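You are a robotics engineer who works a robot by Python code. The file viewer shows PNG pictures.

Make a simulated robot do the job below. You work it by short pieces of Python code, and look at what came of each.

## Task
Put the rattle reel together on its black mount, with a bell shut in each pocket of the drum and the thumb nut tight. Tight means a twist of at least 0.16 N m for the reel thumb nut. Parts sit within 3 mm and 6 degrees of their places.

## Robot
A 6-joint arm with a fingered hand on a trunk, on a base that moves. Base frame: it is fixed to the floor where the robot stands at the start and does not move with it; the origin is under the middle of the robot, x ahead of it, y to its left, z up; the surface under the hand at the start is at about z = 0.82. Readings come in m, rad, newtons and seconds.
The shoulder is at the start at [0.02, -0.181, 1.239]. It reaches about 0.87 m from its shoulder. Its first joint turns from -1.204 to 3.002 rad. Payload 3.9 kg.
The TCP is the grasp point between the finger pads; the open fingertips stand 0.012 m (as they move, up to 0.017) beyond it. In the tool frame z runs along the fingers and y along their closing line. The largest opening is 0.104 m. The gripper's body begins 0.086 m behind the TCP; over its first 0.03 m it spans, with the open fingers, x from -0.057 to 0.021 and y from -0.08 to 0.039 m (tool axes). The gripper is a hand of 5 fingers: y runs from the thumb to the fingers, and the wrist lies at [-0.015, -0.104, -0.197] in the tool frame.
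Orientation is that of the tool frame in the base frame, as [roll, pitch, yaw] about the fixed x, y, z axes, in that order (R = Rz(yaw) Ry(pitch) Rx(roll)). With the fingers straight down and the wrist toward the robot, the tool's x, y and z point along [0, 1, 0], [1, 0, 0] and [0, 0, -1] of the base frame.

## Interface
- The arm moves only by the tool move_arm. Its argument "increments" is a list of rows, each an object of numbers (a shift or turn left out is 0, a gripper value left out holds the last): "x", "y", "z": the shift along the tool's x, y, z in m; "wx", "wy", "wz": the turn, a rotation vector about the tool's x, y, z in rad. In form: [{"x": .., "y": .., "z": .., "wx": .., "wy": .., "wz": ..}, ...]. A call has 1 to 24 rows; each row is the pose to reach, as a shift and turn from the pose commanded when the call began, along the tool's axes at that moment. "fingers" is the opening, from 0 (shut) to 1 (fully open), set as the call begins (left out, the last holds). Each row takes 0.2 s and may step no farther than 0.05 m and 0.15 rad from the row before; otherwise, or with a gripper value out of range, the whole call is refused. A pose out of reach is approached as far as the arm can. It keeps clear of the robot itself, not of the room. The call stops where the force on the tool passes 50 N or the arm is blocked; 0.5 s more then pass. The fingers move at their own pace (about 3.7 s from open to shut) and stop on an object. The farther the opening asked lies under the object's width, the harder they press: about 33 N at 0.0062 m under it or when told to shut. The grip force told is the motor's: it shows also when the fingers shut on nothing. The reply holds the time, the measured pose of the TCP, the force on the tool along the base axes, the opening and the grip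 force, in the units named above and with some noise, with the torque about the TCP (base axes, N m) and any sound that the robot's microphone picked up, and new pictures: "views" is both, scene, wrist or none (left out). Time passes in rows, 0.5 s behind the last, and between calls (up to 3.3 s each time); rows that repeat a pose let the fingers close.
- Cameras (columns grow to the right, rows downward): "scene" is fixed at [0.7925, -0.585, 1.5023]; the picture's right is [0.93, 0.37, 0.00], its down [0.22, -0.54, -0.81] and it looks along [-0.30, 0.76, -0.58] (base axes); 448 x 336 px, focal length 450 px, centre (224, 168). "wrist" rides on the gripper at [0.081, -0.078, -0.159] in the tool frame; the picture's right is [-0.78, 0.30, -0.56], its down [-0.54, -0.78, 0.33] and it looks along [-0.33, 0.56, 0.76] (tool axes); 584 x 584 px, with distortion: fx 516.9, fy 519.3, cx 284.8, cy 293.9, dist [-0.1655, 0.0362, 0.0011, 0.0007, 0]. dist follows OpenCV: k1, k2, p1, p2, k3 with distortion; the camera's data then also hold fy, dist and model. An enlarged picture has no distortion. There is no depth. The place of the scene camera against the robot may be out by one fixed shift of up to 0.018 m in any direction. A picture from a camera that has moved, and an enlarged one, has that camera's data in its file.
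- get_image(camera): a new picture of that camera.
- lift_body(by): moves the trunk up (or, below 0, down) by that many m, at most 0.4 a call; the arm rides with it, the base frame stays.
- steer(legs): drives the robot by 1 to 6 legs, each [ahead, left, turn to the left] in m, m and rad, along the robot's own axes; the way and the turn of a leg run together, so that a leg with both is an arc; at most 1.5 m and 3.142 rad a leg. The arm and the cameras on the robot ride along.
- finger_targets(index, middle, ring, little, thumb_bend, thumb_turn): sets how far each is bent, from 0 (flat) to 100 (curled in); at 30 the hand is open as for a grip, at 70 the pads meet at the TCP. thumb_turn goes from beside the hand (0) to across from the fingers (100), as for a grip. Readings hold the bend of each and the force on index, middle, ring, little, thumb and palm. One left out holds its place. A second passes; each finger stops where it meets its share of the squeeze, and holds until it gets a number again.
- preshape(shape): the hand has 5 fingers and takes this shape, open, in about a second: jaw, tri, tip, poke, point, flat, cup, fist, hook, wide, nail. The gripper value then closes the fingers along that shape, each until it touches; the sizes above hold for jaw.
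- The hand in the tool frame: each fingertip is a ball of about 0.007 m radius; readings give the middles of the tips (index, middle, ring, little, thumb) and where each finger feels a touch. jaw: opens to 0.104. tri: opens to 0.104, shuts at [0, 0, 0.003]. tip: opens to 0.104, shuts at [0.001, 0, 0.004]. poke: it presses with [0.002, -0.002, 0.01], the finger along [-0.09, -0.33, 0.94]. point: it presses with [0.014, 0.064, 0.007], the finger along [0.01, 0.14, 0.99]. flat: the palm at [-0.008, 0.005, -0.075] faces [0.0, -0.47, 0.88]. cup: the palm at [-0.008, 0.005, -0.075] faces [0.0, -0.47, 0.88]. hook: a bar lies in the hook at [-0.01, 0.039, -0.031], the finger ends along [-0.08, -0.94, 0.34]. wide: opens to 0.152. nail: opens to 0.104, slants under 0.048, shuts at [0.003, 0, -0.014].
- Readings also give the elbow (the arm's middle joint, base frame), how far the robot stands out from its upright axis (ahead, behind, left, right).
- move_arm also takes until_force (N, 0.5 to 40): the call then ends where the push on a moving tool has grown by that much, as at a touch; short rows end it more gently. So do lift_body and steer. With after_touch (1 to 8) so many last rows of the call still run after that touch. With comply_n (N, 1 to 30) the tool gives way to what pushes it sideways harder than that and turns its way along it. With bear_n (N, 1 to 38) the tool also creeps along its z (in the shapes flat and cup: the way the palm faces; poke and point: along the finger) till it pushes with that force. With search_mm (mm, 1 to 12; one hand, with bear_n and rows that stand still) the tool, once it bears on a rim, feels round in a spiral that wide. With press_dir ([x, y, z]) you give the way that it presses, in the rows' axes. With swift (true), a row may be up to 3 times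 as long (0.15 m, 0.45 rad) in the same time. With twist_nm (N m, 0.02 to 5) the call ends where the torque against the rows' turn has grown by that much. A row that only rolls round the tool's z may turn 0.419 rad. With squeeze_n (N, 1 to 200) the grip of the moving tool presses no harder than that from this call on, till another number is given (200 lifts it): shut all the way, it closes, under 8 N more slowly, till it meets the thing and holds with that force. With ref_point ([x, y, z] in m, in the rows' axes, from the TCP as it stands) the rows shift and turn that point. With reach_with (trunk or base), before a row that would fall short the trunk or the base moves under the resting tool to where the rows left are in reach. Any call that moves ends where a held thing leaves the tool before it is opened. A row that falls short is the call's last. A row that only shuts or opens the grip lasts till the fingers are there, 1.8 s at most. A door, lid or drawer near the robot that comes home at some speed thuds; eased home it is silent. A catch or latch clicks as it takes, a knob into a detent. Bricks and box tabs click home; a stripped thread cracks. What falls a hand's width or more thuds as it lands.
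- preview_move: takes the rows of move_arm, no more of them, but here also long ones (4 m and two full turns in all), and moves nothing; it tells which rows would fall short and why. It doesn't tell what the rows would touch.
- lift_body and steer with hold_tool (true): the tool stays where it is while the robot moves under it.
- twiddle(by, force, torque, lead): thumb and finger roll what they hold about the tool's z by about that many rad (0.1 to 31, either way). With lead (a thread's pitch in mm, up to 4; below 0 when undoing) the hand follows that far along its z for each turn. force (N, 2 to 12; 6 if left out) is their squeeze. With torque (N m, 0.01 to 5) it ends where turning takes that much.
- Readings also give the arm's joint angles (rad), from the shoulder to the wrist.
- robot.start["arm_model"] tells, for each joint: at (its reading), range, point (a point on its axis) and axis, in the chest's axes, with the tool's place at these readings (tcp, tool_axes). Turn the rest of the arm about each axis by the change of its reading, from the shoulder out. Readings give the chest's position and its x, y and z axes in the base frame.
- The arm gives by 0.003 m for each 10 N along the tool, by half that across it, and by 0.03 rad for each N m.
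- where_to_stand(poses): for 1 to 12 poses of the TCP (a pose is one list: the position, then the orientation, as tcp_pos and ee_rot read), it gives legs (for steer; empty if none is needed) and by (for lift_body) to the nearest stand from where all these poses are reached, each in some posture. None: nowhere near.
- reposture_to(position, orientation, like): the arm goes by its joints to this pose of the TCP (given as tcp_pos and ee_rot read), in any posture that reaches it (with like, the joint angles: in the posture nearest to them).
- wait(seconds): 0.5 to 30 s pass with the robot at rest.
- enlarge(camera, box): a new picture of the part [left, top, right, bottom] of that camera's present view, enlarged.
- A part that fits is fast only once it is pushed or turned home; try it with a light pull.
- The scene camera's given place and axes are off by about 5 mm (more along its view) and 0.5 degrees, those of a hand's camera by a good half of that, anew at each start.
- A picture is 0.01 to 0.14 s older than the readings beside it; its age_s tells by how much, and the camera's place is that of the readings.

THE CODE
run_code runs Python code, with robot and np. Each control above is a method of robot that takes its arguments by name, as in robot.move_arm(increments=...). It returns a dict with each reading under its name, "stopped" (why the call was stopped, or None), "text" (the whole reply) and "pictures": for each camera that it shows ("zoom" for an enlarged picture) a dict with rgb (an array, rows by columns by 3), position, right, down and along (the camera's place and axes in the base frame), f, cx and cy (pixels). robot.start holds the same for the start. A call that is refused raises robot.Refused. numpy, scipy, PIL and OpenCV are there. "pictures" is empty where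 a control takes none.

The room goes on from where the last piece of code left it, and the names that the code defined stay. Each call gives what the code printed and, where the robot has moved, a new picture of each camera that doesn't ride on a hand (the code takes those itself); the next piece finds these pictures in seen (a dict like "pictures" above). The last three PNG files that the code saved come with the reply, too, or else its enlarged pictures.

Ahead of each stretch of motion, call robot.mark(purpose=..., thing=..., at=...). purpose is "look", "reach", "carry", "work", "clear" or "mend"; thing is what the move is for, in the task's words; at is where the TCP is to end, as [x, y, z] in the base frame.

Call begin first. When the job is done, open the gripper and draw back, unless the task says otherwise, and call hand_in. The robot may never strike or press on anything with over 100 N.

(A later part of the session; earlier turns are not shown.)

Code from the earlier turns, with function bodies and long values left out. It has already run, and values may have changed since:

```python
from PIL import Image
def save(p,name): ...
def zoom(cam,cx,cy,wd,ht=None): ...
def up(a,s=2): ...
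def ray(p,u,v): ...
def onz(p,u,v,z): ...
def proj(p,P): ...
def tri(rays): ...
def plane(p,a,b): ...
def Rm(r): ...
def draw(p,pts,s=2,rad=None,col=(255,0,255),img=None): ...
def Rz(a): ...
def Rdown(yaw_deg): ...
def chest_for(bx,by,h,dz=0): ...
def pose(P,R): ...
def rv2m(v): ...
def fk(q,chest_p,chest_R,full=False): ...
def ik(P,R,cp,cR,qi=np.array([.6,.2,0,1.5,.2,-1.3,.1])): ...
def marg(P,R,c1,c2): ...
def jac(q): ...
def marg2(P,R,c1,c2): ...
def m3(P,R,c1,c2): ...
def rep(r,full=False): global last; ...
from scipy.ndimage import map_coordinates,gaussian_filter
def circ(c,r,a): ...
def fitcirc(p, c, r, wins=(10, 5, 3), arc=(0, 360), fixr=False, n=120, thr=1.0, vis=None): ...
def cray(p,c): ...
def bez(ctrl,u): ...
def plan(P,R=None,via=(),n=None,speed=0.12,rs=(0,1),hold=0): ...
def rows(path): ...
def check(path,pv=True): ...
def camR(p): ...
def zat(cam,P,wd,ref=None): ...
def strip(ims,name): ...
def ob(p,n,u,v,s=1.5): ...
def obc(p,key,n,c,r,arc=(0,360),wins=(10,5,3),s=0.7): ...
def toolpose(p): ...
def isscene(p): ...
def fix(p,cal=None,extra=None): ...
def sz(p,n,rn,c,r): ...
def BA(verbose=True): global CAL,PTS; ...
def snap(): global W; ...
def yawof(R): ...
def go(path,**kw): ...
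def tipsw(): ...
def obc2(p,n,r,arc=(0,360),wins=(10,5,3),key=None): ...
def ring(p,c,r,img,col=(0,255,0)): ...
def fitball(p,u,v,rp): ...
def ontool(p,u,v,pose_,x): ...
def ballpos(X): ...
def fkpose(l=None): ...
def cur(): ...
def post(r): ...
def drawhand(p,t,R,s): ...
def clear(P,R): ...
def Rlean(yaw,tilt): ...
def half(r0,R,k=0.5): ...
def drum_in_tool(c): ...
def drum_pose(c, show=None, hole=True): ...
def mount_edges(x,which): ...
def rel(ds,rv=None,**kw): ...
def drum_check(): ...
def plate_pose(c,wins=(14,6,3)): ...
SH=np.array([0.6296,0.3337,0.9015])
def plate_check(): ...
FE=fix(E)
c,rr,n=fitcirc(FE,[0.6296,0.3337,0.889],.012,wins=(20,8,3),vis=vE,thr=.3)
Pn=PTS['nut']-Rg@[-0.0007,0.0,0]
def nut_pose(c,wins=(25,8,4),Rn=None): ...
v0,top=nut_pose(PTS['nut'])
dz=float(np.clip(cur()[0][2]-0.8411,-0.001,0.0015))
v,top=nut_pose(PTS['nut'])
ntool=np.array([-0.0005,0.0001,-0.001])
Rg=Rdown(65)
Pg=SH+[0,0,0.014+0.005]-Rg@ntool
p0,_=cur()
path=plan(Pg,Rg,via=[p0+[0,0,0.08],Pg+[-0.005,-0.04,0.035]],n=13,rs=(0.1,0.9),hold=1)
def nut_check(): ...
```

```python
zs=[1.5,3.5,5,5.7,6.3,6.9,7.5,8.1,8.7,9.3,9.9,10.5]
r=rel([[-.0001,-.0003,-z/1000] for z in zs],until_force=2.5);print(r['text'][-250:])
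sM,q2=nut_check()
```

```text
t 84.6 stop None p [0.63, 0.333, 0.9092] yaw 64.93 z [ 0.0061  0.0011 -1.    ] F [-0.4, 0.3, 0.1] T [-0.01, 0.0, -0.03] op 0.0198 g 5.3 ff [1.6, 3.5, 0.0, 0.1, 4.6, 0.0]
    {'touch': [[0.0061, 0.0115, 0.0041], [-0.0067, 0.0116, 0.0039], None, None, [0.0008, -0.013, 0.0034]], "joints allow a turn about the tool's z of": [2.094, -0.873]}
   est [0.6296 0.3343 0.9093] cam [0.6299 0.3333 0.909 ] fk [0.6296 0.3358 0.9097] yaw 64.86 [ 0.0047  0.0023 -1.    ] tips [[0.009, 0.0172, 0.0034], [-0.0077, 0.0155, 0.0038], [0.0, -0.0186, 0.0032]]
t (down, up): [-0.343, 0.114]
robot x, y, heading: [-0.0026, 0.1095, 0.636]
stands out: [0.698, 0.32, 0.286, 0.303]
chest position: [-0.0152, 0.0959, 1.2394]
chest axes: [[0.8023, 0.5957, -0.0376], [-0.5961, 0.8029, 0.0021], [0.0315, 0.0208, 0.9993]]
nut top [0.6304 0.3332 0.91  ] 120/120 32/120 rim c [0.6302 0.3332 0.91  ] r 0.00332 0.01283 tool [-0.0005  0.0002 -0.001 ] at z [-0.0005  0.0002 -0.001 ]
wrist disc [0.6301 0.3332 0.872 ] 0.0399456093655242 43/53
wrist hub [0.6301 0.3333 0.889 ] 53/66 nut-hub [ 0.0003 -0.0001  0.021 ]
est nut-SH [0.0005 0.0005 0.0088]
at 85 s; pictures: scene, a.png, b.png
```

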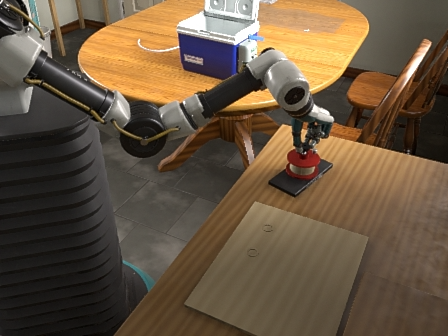

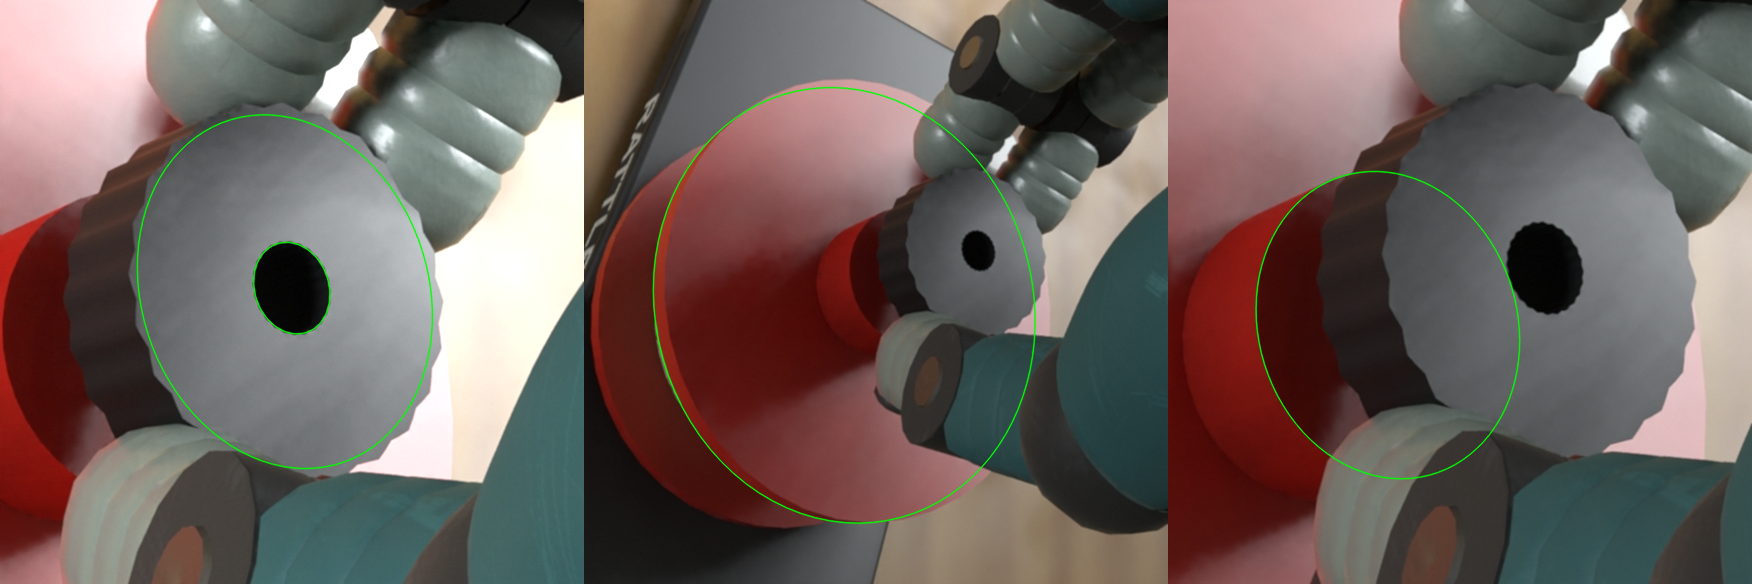

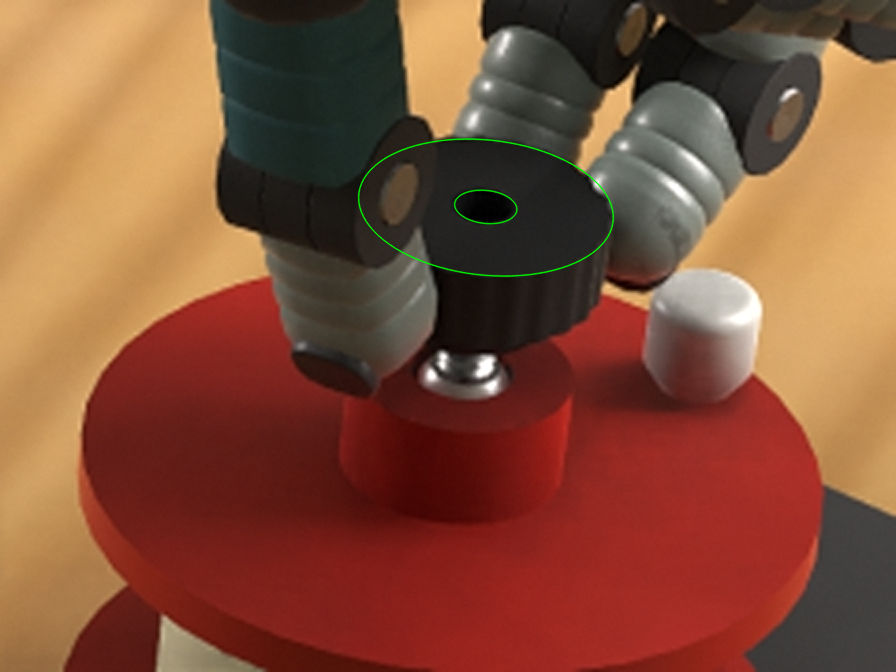

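```python
r=rel([[0,0,-0.0006*k] for k in range(1,12)],until_force=2.5)
sM,q2=nut_check()
```

```text
t 86.2 stop stopped in row 6: the force on the tool changed by as much as was asked; the commanded pose now lies on the row's line, as far along as the tool got p [0.6299, 0.3321, 0.9064] yaw 64.93 z [ 0.0061  0.0011 -1.    ] F [1.2, 0.1, -0.9] T [-0.03, 0.02, 0.01] op 0.02 g 5.1 ff [1.7, 3.9, 0.0, 0.2, 4.7, 0.0]
    {'touch': [[0.005, 0.0124, 0.0037], [-0.0069, 0.0114, 0.0043], None, None, [0.0022, -0.0133, 0.0032]], "joints allow a turn about the tool's z of": [2.094, -0.873], 'stopped in row 6': "the force on the tool changed by as much as was asked; the commanded pose now lies on the row's line, as far along as the tool got"}
   est [0.6294 0.3337 0.9066] cam [0.6294 0.3326 0.9067] fk [0.6295 0.3355 0.9068] yaw 64.84 [ 0.0047  0.0026 -1.    ] tips [[0.009, 0.0172, 0.0034], [-0.0078, 0.0171, 0.0044], [0.0014, -0.0188, 0.0032]]
nut top [0.63   0.333  0.9077] 120/120 25/120 rim c [0.6297 0.3331 0.9077] r 0.00332 0.01306 tool [-0.0003  0.0006 -0.001 ] at z [-0.0003  0.0006 -0.001 ]
wrist disc [0.6298 0.3329 0.872 ] 0.04003708832365362 46/53
wrist hub [0.6298 0.3329 0.889 ] 48/66 nut-hub [0.0002 0.0001 0.0187]
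est nut-SH [0.0004 0.0005 0.0061]
at 86 s; pictures: scene, a.png, b.png
```

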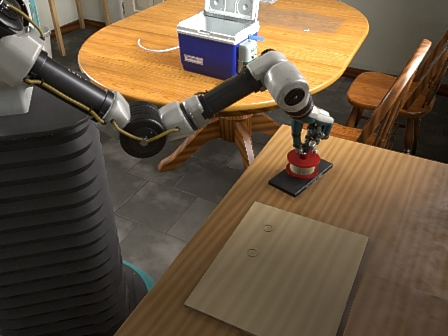

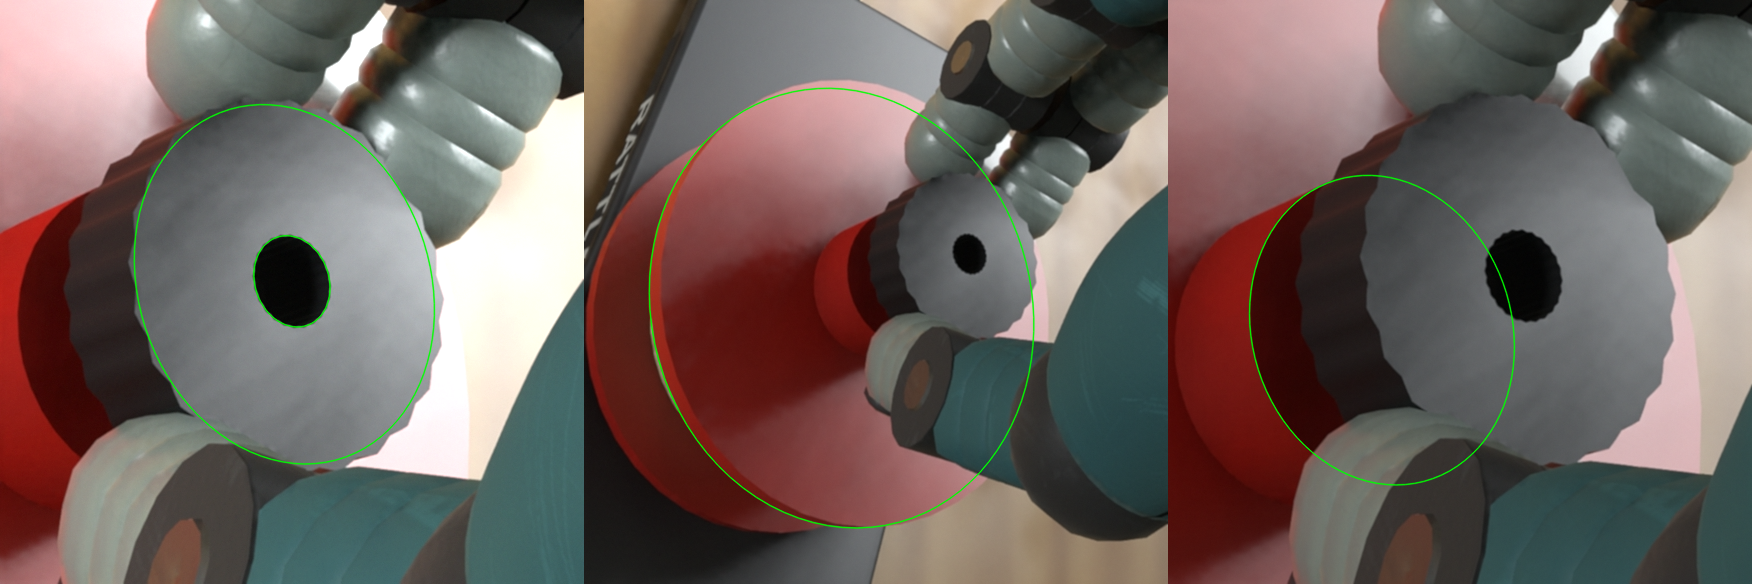

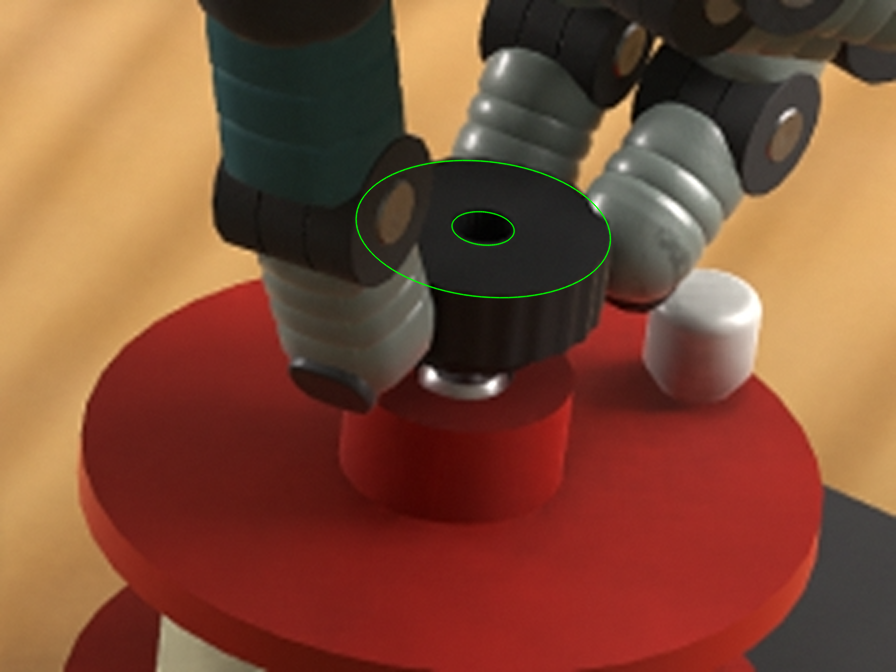

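```python
r=rel([[0,0,-0.0006*k] for k in range(1,10)],until_force=3.5)
sM,q2=nut_check()
```

```text
t 88.3 stop stopped in row 8: the force on the tool changed by as much as was asked; the commanded pose now lies on the row's line, as far along as the tool got p [0.6305, 0.3321, 0.9068] yaw 64.93 z [ 0.0061  0.0011 -1.    ] F [-0.4, -0.1, 0.9] T [0.02, 0.01, 0.03] op 0.0204 g 4.8 ff [2.0, 3.7, 0.0, 0.0, 5.4, 0.0]
    {'touch': [[0.0061, 0.0121, 0.0041], [-0.0066, 0.0108, 0.0038], None, None, [0.0024, -0.0132, 0.0033]], "joints allow a turn about the tool's z of": [2.094, -0.873], 'stopped in row 8': "the force on the tool changed by as much as was asked; the commanded pose now lies on the row's line, as far along as the tool got"}
   est [0.63   0.3341 0.9065] cam [0.6306 0.3323 0.9073] fk [0.6297 0.3363 0.9061] yaw 64.87 [ 0.0052  0.0021 -1.    ] tips [[0.009, 0.0172, 0.0034], [-0.0084, 0.0154, 0.0042], [0.0014, -0.0188, 0.0032]]
nut top [0.6313 0.3327 0.9083] 120/120 35/120 rim c [0.6316 0.3325 0.9083] r 0.00334 0.01312 tool [-0.0005  0.0006 -0.001 ] at z [-0.0005  0.0006 -0.001 ]
wrist disc [0.6308 0.3334 0.872 ] 0.04054910991787734 20/53
wrist hub [0.6313 0.3327 0.889 ] 34/66 nut-hub [ 0.     -0.      0.0193]
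est nut-SH [0.0011 0.0007 0.006 ]
at 88 s; pictures: scene, a.png, b.png
```

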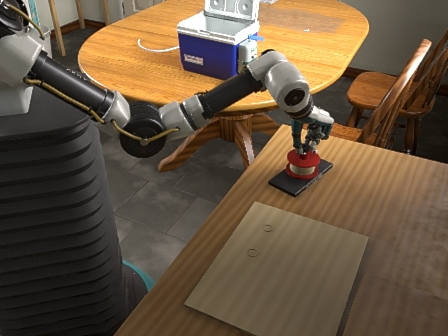

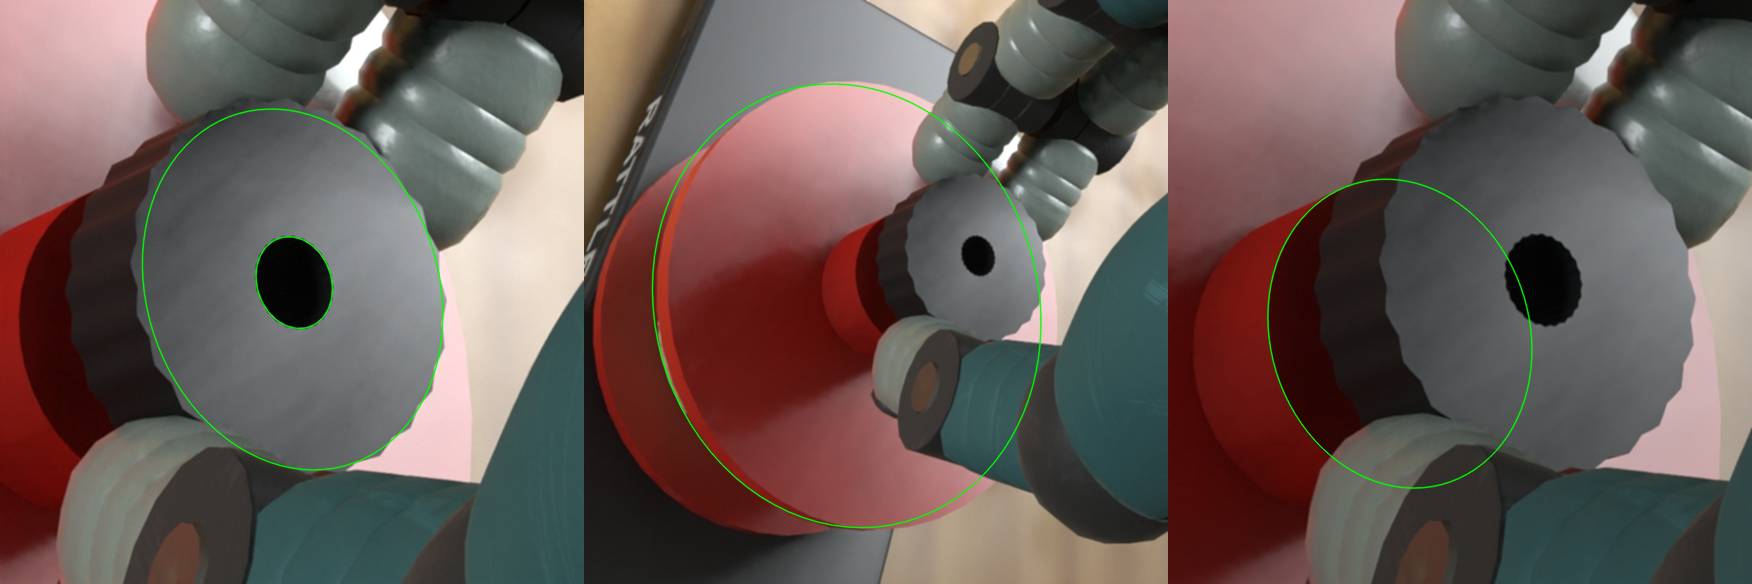

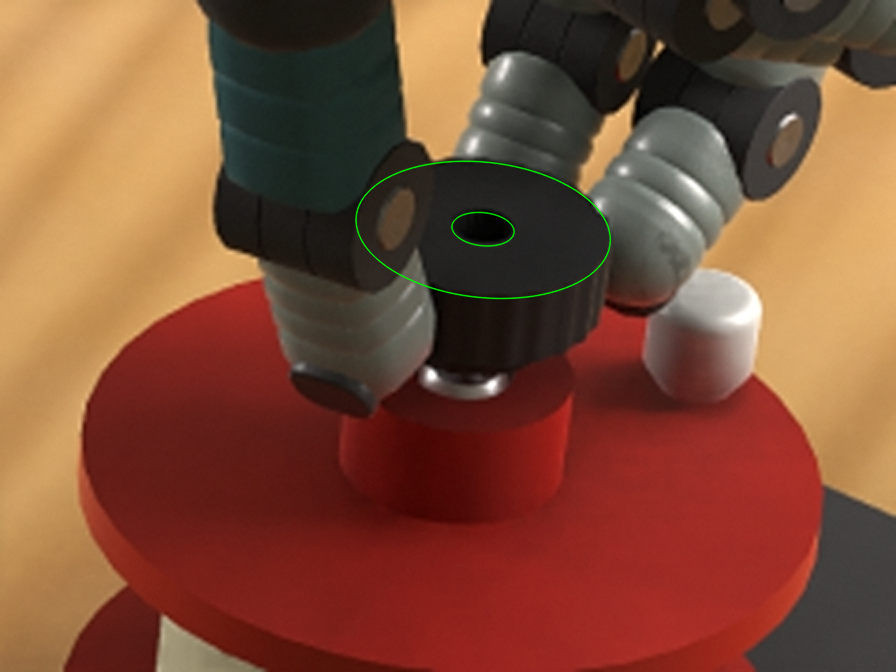

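```python
def nutz(name='b.png'):
    s=zoom('scene',304,152,40);F=fix(s);vis=up(s['rgb']).copy()
    c,rr,n=fitcirc(F,[SH[0],SH[1],NZ[-1]],.0033,wins=(6,3,2),vis=vis,thr=.2)
    o=F['position'];d=c-o;t=((SH-o)[:2]@d[:2])/(d[:2]@d[:2]);X=o+t*d
    print('nut top by scene',X,rr,n);NZ.append(X[2]);Image.fromarray(vis).save(name);return s
NZ=[0.9075];nutz()
robot.mark(purpose='work',thing='reel thumb nut',at=[0.630,0.334,0.9025])
n=10;A_=1.6
r=post(robot.move_arm(increments=[dict(wz=float(A_*(lambda t:t*t*(3-2*t))(k/n))) for k in range(1,n+1)],bear_n=2.5,ref_point=[-0.0003,0.0004,0]));print(r['text'][-300:])
nutz();g1=zoom('wrist',270,380,130);strip([g1,W],'a.png')
```

```text
nut top by scene [0.6295 0.3337 0.9079] 0.003272742430811529 120/120
t 90.7 stop None p [0.6301, 0.3346, 0.9069] yaw -26.63 z [ 0.0001  0.0011 -1.    ] F [0.9, -0.7, 1.1] T [-0.04, -0.01, 0.03] op 0.0203 g 5.0 ff [2.3, 4.5, 0.0, 0.0, 4.8, 0.1]
    {'touch': [[0.006, 0.0123, 0.0044], [-0.007, 0.0124, 0.004], None, None, [-0.0005, -0.0131, 0.0027]], "joints allow a turn about the tool's z of": [0.524, -2.443]}
   est [0.6295 0.3345 0.9064] cam [0.6306 0.3335 0.9068] fk [0.629  0.3346 0.9061] yaw -26.67 [ 0.0011  0.0008 -1.    ] tips [[0.009, 0.0172, 0.0034], [-0.0076, 0.0169, 0.0042], [0.0002, -0.0188, 0.0024]]
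ut the tool's z of: [0.524, -2.443]
trunk travel left (down, up): [-0.343, 0.114]
robot x, y, heading: [-0.0026, 0.1095, 0.636]
stands out: [0.681, 0.32, 0.286, 0.284]
chest position: [-0.0167, 0.0967, 1.2395]
chest axes: [[0.8024, 0.5956, -0.0374], [-0.596, 0.803, 0.0015], [0.0309, 0.0211, 0.9993]]
nut top by scene [0.6295 0.3337 0.9077] 0.0032703453134859052 120/120
at 91 s; pictures: scene, b.png, a.png
```

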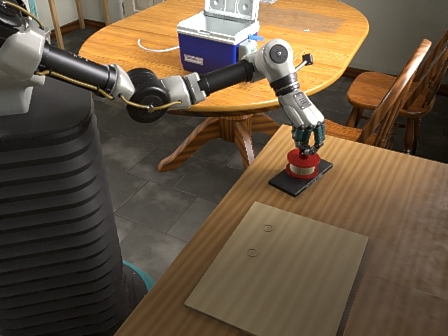

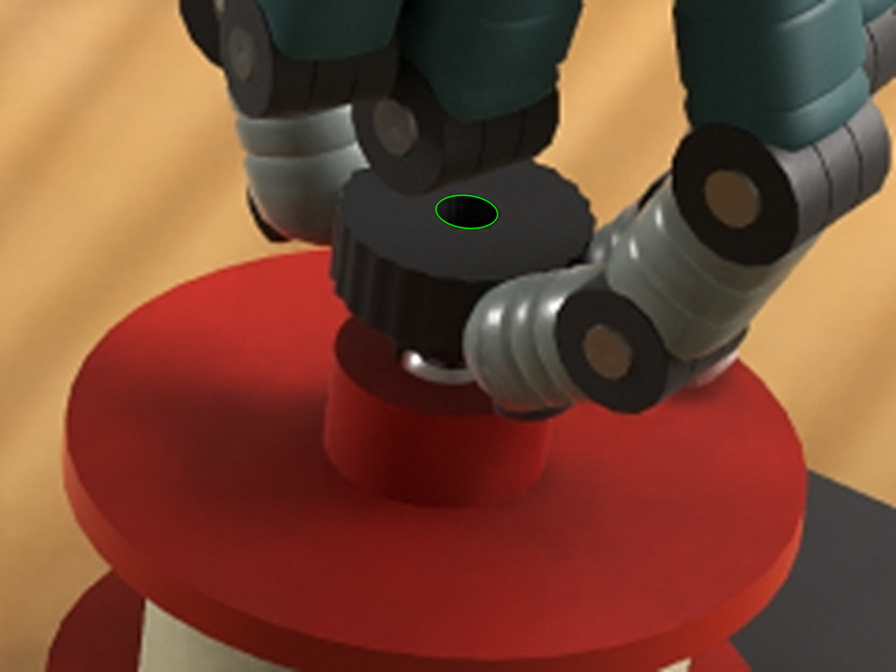

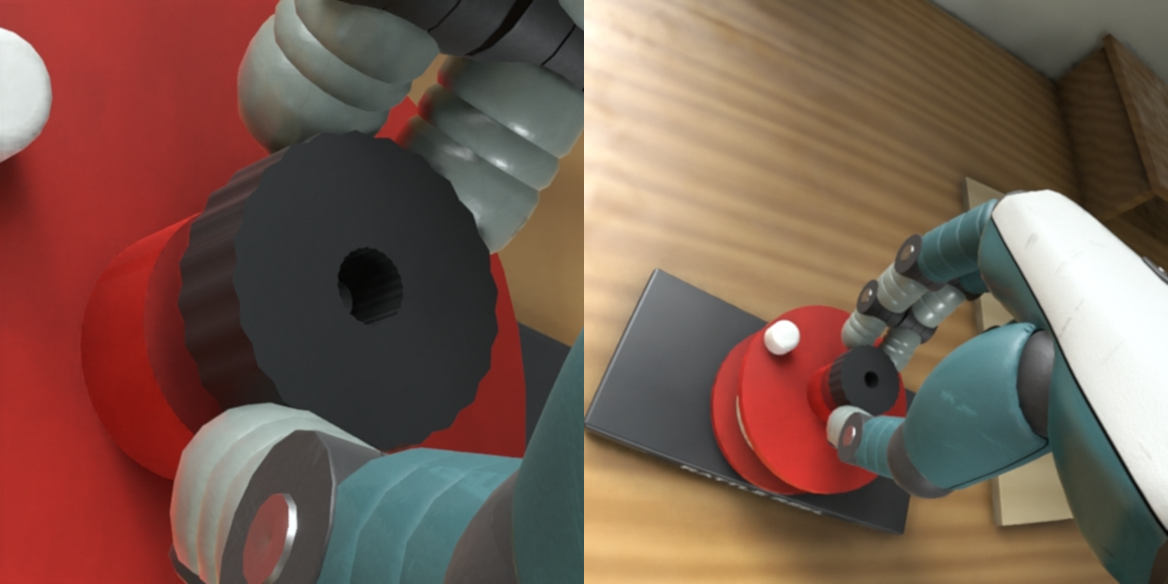

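```python
p0,r0=cur()
Pg=np.array([SH[0],SH[1],0.927])
robot.mark(purpose='reach',thing='reel thumb nut',at=[float(SH[0]),float(SH[1]),0.9065])
path=plan(Pg,Rdown(15),n=7,rs=(0.1,1));path=[(p0,r0)]+path
r=go(path,fingers=0.38)
r=post(robot.preshape(shape='tip'));print(r['fingertips'],r['bend'])
v,top=nut_pose([SH[0],SH[1],NZ[-1]]);strip([v,W],'a.png');nutz()
```

```text
Traceback (most recent call last):
  File "code58", line 5, in <module>
    r=go(path,fingers=0.38)
  File "code22", line 9, in go
    def go(path,**kw): return post(robot.move_arm(increments=rows(path),**kw))
                                   ~~~~~~~~~~~~~~^^^^^^^^^^^^^^^^^^^^^^^^^^^^
Refused: row 4 steps farther than a row can; nothing moved
at 91 s; pictures: scene
```

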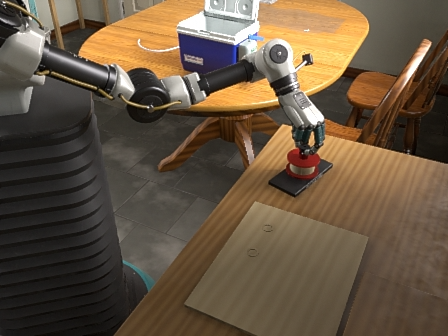

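```python
path=plan(Pg,Rdown(15),n=9,rs=(0.04,1));path=[(p0,r0)]+path
r=go(path,fingers=0.38)
r=post(robot.preshape(shape='tip'));print(r['fingertips'],r['bend'])
v,top=nut_pose([SH[0],SH[1],NZ[-1]]);strip([v,W],'a.png');nutz()
```

```text
t 94.0 stop None p [0.6294, 0.3323, 0.9256] yaw 15.25 z [-0.0008  0.0008 -1.    ] F [-0.1, -0.2, 0.0] T [0.0, -0.02, -0.01] op 0.0391 g 0.1 ff [0.0, 0.0, 0.0, 0.0, 0.1, 0.0]
    {"joints allow a turn about the tool's z of": [1.222, -1.745]}
   est [0.6284 0.334  0.9253] cam [0.6288 0.3335 0.9261] fk [0.6283 0.3351 0.9249] yaw 15.19 [-0.0004  0.0018 -1.    ] tips [[0.0094, 0.0272, 0.0034], [-0.0076, 0.027, 0.0042], [0.0004, -0.0279, 0.0037]]
t 94.8 stop None p [0.6293, 0.3324, 0.9255] yaw 15.14 z [-0.0014  0.0027 -1.    ] F [0.5, -0.1, 0.1] T [0.05, -0.02, -0.02] op 0.0901 g 0.0 ff [0.0, 0.1, 0.0, 0.0, 0.0, 0.1]
   est [0.6286 0.3343 0.9259] cam [0.6287 0.3336 0.926 ] fk [0.6288 0.3355 0.9261] yaw 15.10 [-0.0008  0.0029 -1.    ] tips [[-0.0006, 0.0583, 0.0018], [-0.0085, -0.003, -0.0426], [-0.0001, -0.058, 0.0026]]
[[-0.0006, 0.0583, 0.0018], [-0.0085, -0.003, -0.0426], [-0.0235, -0.007, -0.0558], [-0.0364, -0.0082, -0.0625], [-0.0001, -0.058, 0.0026]] [31.0, 91.0, 95.0, 96.0, 35.0, 98.0]
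nut top [0.63   0.3335 0.9077] 120/120 36/120 rim c [0.6298 0.3336 0.9077] r 0.00334 0.01268 tool [-0.0006  0.0012  0.0183] at z [-0.0006  0.0012  0.0183]
nut top by scene [0.6295 0.3337 0.9077] 0.0032688341400994854 120/120
at 96 s; pictures: scene, a.png, b.png
```

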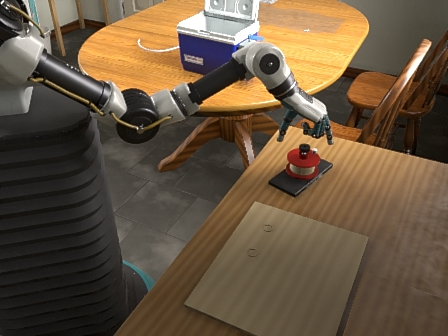

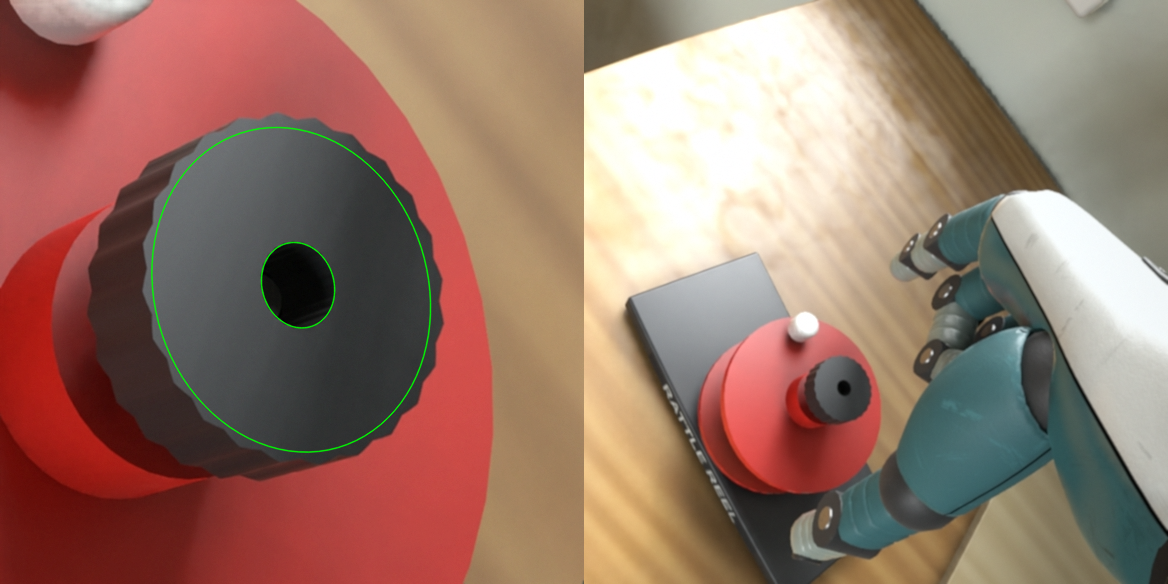

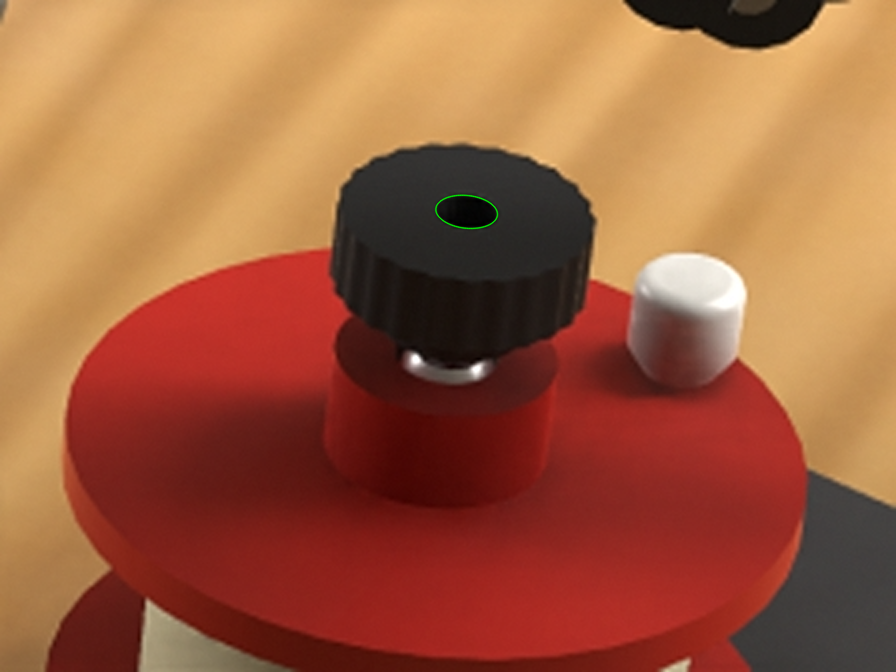

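```python
sm=lambda t:t*t*(3-2*t)
r=post(robot.move_arm(increments=[dict(x=-0.0007*sm(k/7),y=0.001*sm(k/7),z=0.0198*sm(k/7)) for k in range(1,8)],fingers=0.33))
v,top=nut_pose([SH[0],SH[1],NZ[-1]]);strip([v,W],'a.png');nutz();p,R=cur();print(R.T@(np.r_[SH[:2],NZ[-1]]-p))
```

```text
t 99.8 stop None p [0.6306, 0.3333, 0.9057] yaw 15.14 z [-0.0014  0.0027 -1.    ] F [1.2, 0.4, 0.1] T [0.01, 0.0, 0.01] op 0.0345 g 0.0 ff [0.0, 0.1, 0.0, 0.1, 0.0, 0.1]
    {"joints allow a turn about the tool's z of": [1.222, -1.745]}
   est [0.63   0.3338 0.9056] cam [0.6305 0.3325 0.9057] fk [0.6299 0.3347 0.9056] yaw 15.06 [-0.0008  0.0019 -1.    ] tips [[0.0017, 0.0222, 0.0026], [-0.0091, -0.0036, -0.0478], [-0.0001, -0.0228, 0.0027]]
nut top [0.6299 0.3325 0.9077] 120/120 40/120 rim c [0.6303 0.3322 0.9077] r 0.00334 0.01305 tool [ 0.0002 -0.0006 -0.002 ] at z [ 0.0002 -0.0006 -0.002 ]
nut top by scene [0.6295 0.3337 0.9077] 0.0032712477259645113 120/120
[ 0.     -0.0004 -0.0021]
at 100 s; pictures: scene, a.png, b.png
```

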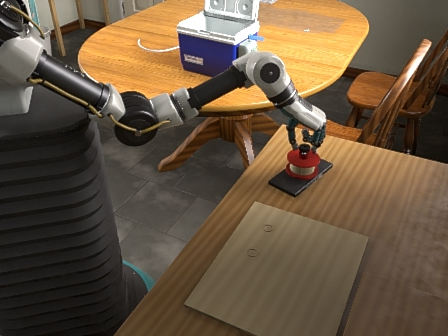

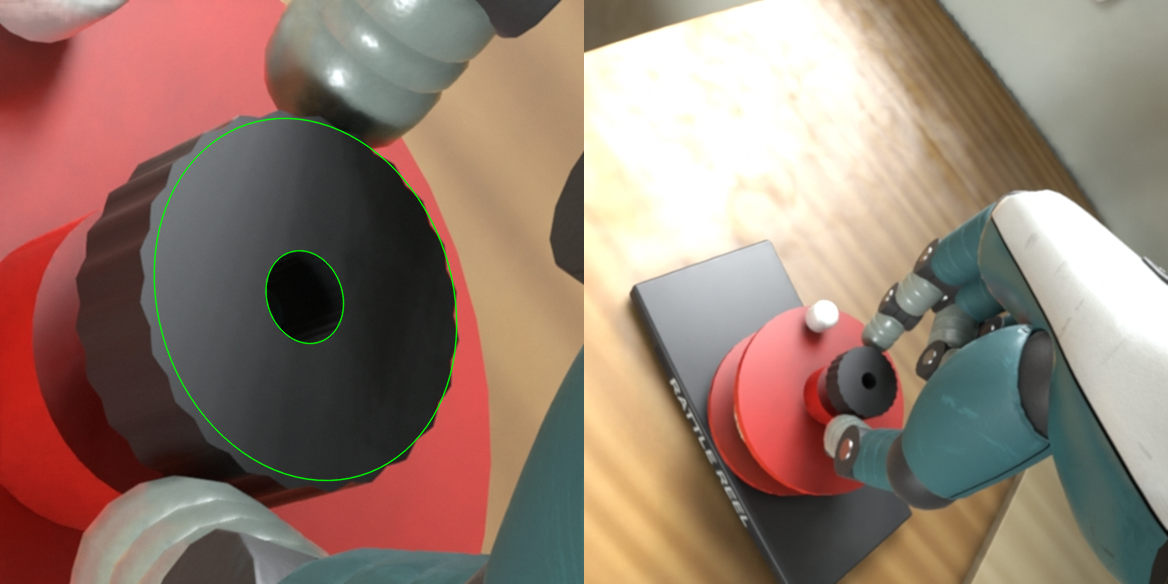

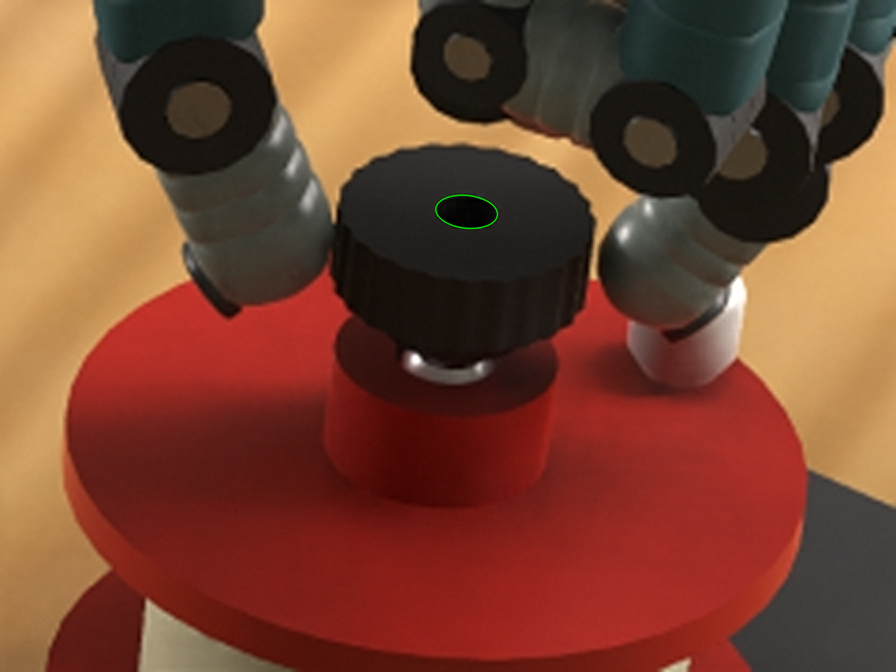

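```python
robot.mark(purpose='work',thing='reel thumb nut',at=[0.630,0.334,0.9015])
r=post(robot.twiddle(by=9.0,force=5,torque=0.22,lead=1.0));print(r['text'][-500:])
g1=zoom('wrist',275,380,130);strip([g1,W],'a.png');nutz();p,R=cur();print(R.T@(np.r_[SH[:2],NZ[-1]]-p))
```

```text
t 130.6 stop None p [0.6303, 0.3325, 0.9044] yaw 15.14 z [-0.0008  0.0008 -1.    ] F [-0.2, 0.2, -0.1] T [-0.02, -0.01, -0.05] op 0.0301 g 0.1 ff [0.0, 0.1, 0.0, 0.0, 0.0, 0.1]
    {'mean force': [0.35, -0.04, 0.09], 'fingers rolled': 9.023, 'strokes': 14}
   est [0.6303 0.3336 0.9042] cam [0.6311 0.3326 0.9042] fk [0.6305 0.3346 0.9042] yaw 15.08 [-0.0002  0.0006 -1.    ] tips [[0.0062, 0.0209, 0.0037], [-0.0093, -0.0035, -0.0502], [-0.0052, -0.0225, 0.0035]]
0.0035, -0.0502], [-0.0239, -0.0074, -0.0573], [-0.036, -0.0074, -0.0636], [-0.0052, -0.0225, 0.0035]]
joint angles: [0.719, -0.154, 0.0, 1.265, -0.386, -1.354, 0.403]
elbow: [0.2759, 0.1535, 1.0047]
trunk travel left (down, up): [-0.343, 0.114]
robot x, y, heading: [-0.0026, 0.1095, 0.636]
stands out: [0.692, 0.32, 0.286, 0.284]
chest position: [-0.0165, 0.0966, 1.2395]
chest axes: [[0.8023, 0.5957, -0.0375], [-0.5961, 0.8029, 0.0016], [0.0311, 0.0211, 0.9993]]
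fingers rolled: 9.023
strokes: 14
Traceback (most recent call last):
  File "code61", line 3, in <module>
    g1=zoom('wrist',275,380,130);strip([g1,W],'a.png');nutz();p,R=cur();print(R.T@(np.r_[SH[:2],NZ[-1]]-p))
                                                       ~~~~^^
  File "code57", line 3, in nutz
    c,rr,n=fitcirc(F,[SH[0],SH[1],NZ[-1]],.0033,wins=(6,3,2),vis=vis,thr=.2)
           ~~~~~~~^^^^^^^^^^^^^^^^^^^^^^^^^^^^^^^^^^^^^^^^^^^^^^^^^^^^^^^^^^
  File "code16", line 21, in fitcirc
    so=least_squares(f,np.r_[c[:2],r],loss='cauchy',f_scale=max(0.7,win/4),x_scale=1e-3)
  File "code16", line 20, in <lambda>
    f=lambda x:(np.linalg.norm(P-x[:2],axis=1)-(r if fixr else x[2]))/sc
                               ~^~~~~~
ValueError: operands could not be broadcast together with shapes (0,) (2,)
at 131 s; pictures: scene, a.png
```

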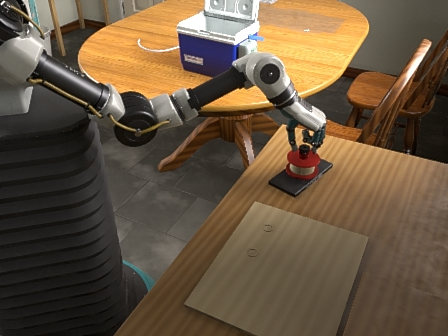

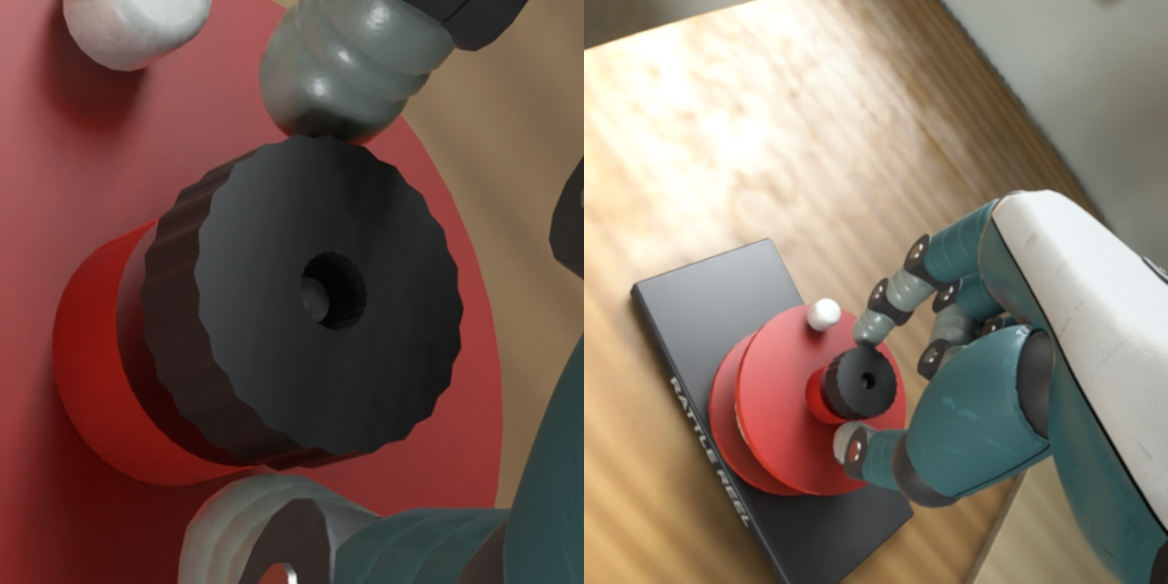

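```python
def nutz(name='b.png'):
    s=zoom('scene',304,152,40);F=fix(s);vis=up(s['rgb']).copy();g=gaussian_filter(np.asarray(s['rgb']).astype(float).mean(2),1)
    a=np.linspace(0,6.28,40);best=[]
    for z in np.arange(0.900,0.909,0.0001):
        val=lambda r:map_coordinates(g,(proj(F,circ([SH[0],SH[1],z],r,a))-.5).T[::-1],order=1).mean()
        best.append((val(.0042)-val(.0025),z))
    z=max(best)[1]
    c,rr,n=fitcirc(F,[SH[0],SH[1],z],.0033,wins=(3,2),vis=vis,thr=.2)
    o=F['position'];d=c-o;t=((SH-o)[:2]@d[:2])/(d[:2]@d[:2]);X=o+t*d
    print('nut top by scene %.5f'%X[2],X,rr,n);NZ.append(X[2]);Image.fromarray(vis).save(name);return s
nutz();p,R=cur();print(R.T@(np.r_[SH[:2],NZ[-1]]-p))
```

```text
nut top by scene 0.90565 [0.6295 0.3337 0.9056] 0.003268893451692083 120/120
[ 0.0003 -0.0007 -0.0014]
at 131 s; pictures: b.png
```

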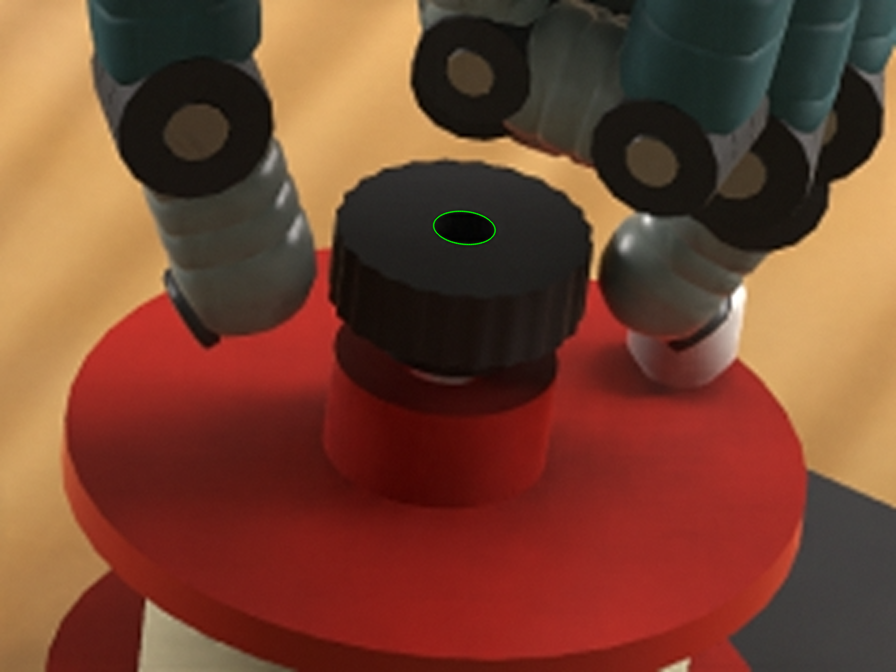

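```python
r=post(robot.twiddle(by=12.0,force=6,torque=0.22,lead=1.4));print(r['text'][-600:])
g1=zoom('wrist',275,380,130);strip([g1,W],'a.png');nutz();p,R=cur();print(R.T@(np.r_[SH[:2],NZ[-1]]-p))
```

```text
t 168.4 stop the twist at the wrist rose to the torque asked for p [0.6316, 0.3308, 0.9026] yaw 15.71 z [-0.0043  0.0019 -1.    ] F [0.2, 0.2, -0.6] T [0.02, 0.02, -0.02] op 0.0454 g 0.1 ff [0.0, 0.1, 0.0, 0.1, 0.1, 0.0]
    {'fingers rolled': 8.831, 'strokes': 12}
   est [0.6305 0.3318 0.9025] cam [0.6302 0.3318 0.903 ] fk [0.6307 0.3322 0.9024] yaw 15.68 [-0.0035  0.002  -1.    ] tips [[0.0002, 0.0289, 0.0042], [-0.0081, -0.0041, -0.0462], [0.0006, -0.0303, 0.002]]
s: [[0.0002, 0.0289, 0.0042], [-0.0081, -0.0041, -0.0462], [-0.0243, -0.0072, -0.0554], [-0.0371, -0.0077, -0.0622], [0.0006, -0.0303, 0.002]]
joint angles: [0.714, -0.148, 0.0, 1.271, -0.374, -1.354, 0.391]
elbow: [0.2764, 0.1504, 1.003]
trunk travel left (down, up): [-0.343, 0.114]
robot x, y, heading: [-0.0026, 0.1095, 0.636]
stands out: [0.694, 0.32, 0.286, 0.284]
chest position: [-0.0165, 0.0965, 1.2395]
chest axes: [[0.8023, 0.5957, -0.0375], [-0.5961, 0.8029, 0.0017], [0.0311, 0.0209, 0.9993]]
fingers rolled: 8.831
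strokes: 12
stopped: the twist at the wrist rose to the torque asked for
nut top by scene 0.90397 [0.6295 0.3337 0.904 ] 0.0032860597396977827 112/120
[ 0.0021 -0.0004 -0.0014]
at 168 s; pictures: scene, a.png, b.png
```

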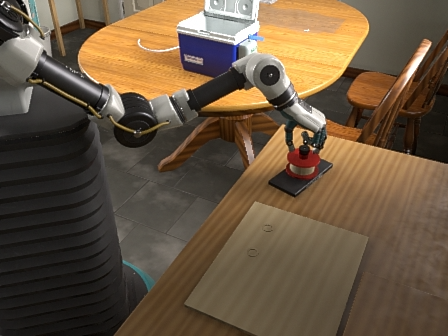

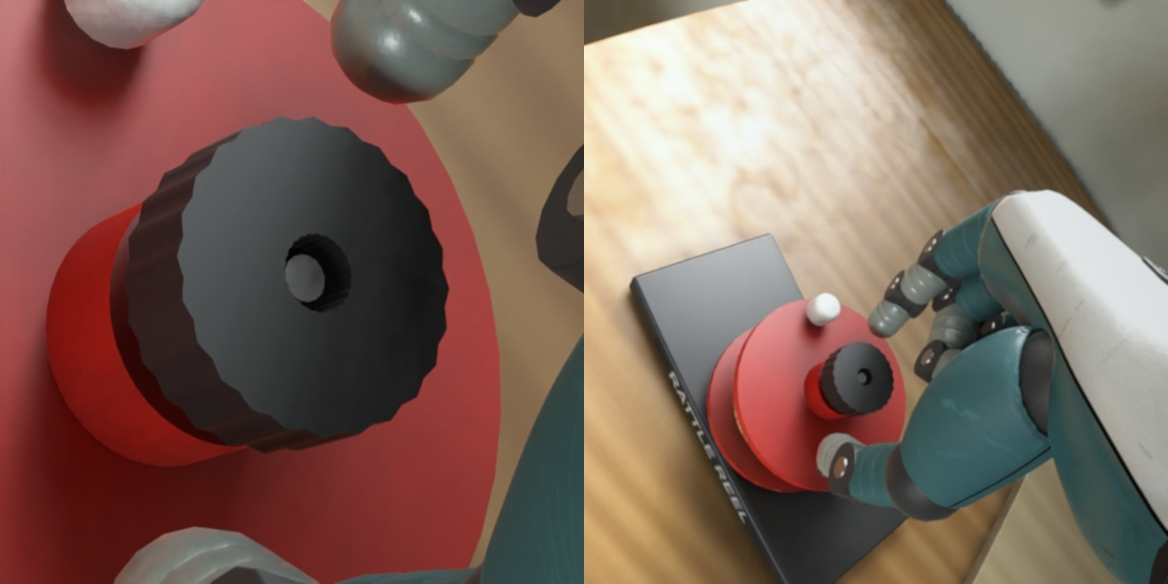

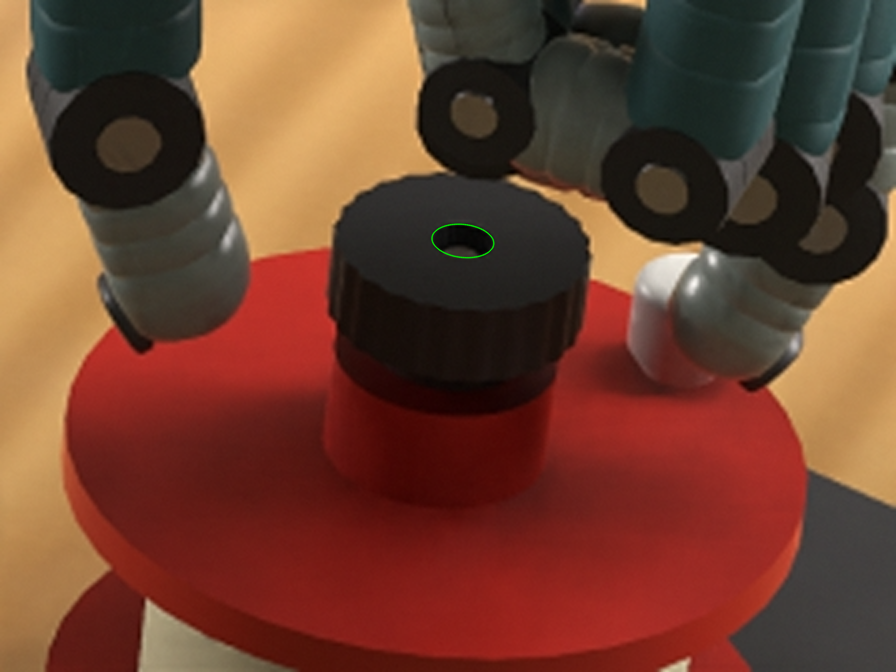

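```python
gA=g1
r=post(robot.move_arm(increments=[dict(x=0.0015,y=-0.0002)]*5,fingers=0.0,squeeze_n=18))
T0=[r['ft_torque'][2]]
r=post(robot.move_arm(increments=[dict(wz=0.02*k) for k in range(1,17)],twist_nm=0.21));print(r['text'][-200:])
g1=zoom('wrist',275,380,130);strip([gA,g1],'a.png');nutz();p,R=cur();print(R.T@(np.r_[SH[:2],NZ[-1]]-p))
```

```text
t 169.9 stop None p [0.631, 0.3318, 0.9021] yaw 15.65 z [-0.0023  0.0025 -1.    ] F [1.8, 0.7, -0.2] T [0.0, -0.01, 0.02] op 0.0268 g 17.5 ff [5.7, 0.1, 0.1, 0.0, 3.7, 0.0]
    {'mean force': [0.59, 0.0, -0.06], 'touch': [[0.0004, 0.0126, 0.004], None, None, None, [0.0012, -0.014, 0.0016]], "joints allow a turn about the tool's z of": [1.222, -1.745]}
   est [0.6303 0.3324 0.9019] cam [0.6304 0.3324 0.9024] fk [0.6304 0.3327 0.9016] yaw 15.54 [-0.0019  0.0018 -1.    ] tips [[0.0001, 0.0168, 0.0044], [-0.0091, -0.0043, -0.0477], [-0.0003, -0.0198, 0.0019]]
t 173.4 stop None p [0.6293, 0.3285, 0.9026] yaw -2.34 z [ 0.0005 -0.002  -1.    ] F [1.3, -4.6, 1.3] T [-0.03, -0.05, 0.11] op 0.0237 g 18.3 ff [14.9, 0.0, 0.0, 0.0, 16.6, 0.1]
    {'touch': [[0.0029, 0.0118, 0.004], None, None, None, [0.0003, -0.0139, 0.0014]], "joints allow a turn about the tool's z of": [0.873, -2.094]}
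   est [0.6299 0.3299 0.9021] cam [0.6304 0.3303 0.9031] fk [0.6304 0.3303 0.9015] yaw -2.35 [ 0.0023 -0.0018 -1.    ] tips [[0.0042, 0.0155, 0.0036], [-0.0092, -0.0013, -0.0599], [-0.0009, -0.0175, 0.0014]]
ng: [-0.0026, 0.1095, 0.636]
stands out: [0.684, 0.32, 0.286, 0.284]
chest position: [-0.016, 0.0954, 1.2388]
chest axes: [[0.8024, 0.5957, -0.0369], [-0.596, 0.803, 0.0021], [0.0309, 0.0203, 0.9993]]
nut top by scene 0.90398 [0.6295 0.3337 0.904 ] 0.003291527141285373 112/120
[ 0.0037 -0.0005 -0.0019]
at 173 s; pictures: scene, a.png, b.png
```

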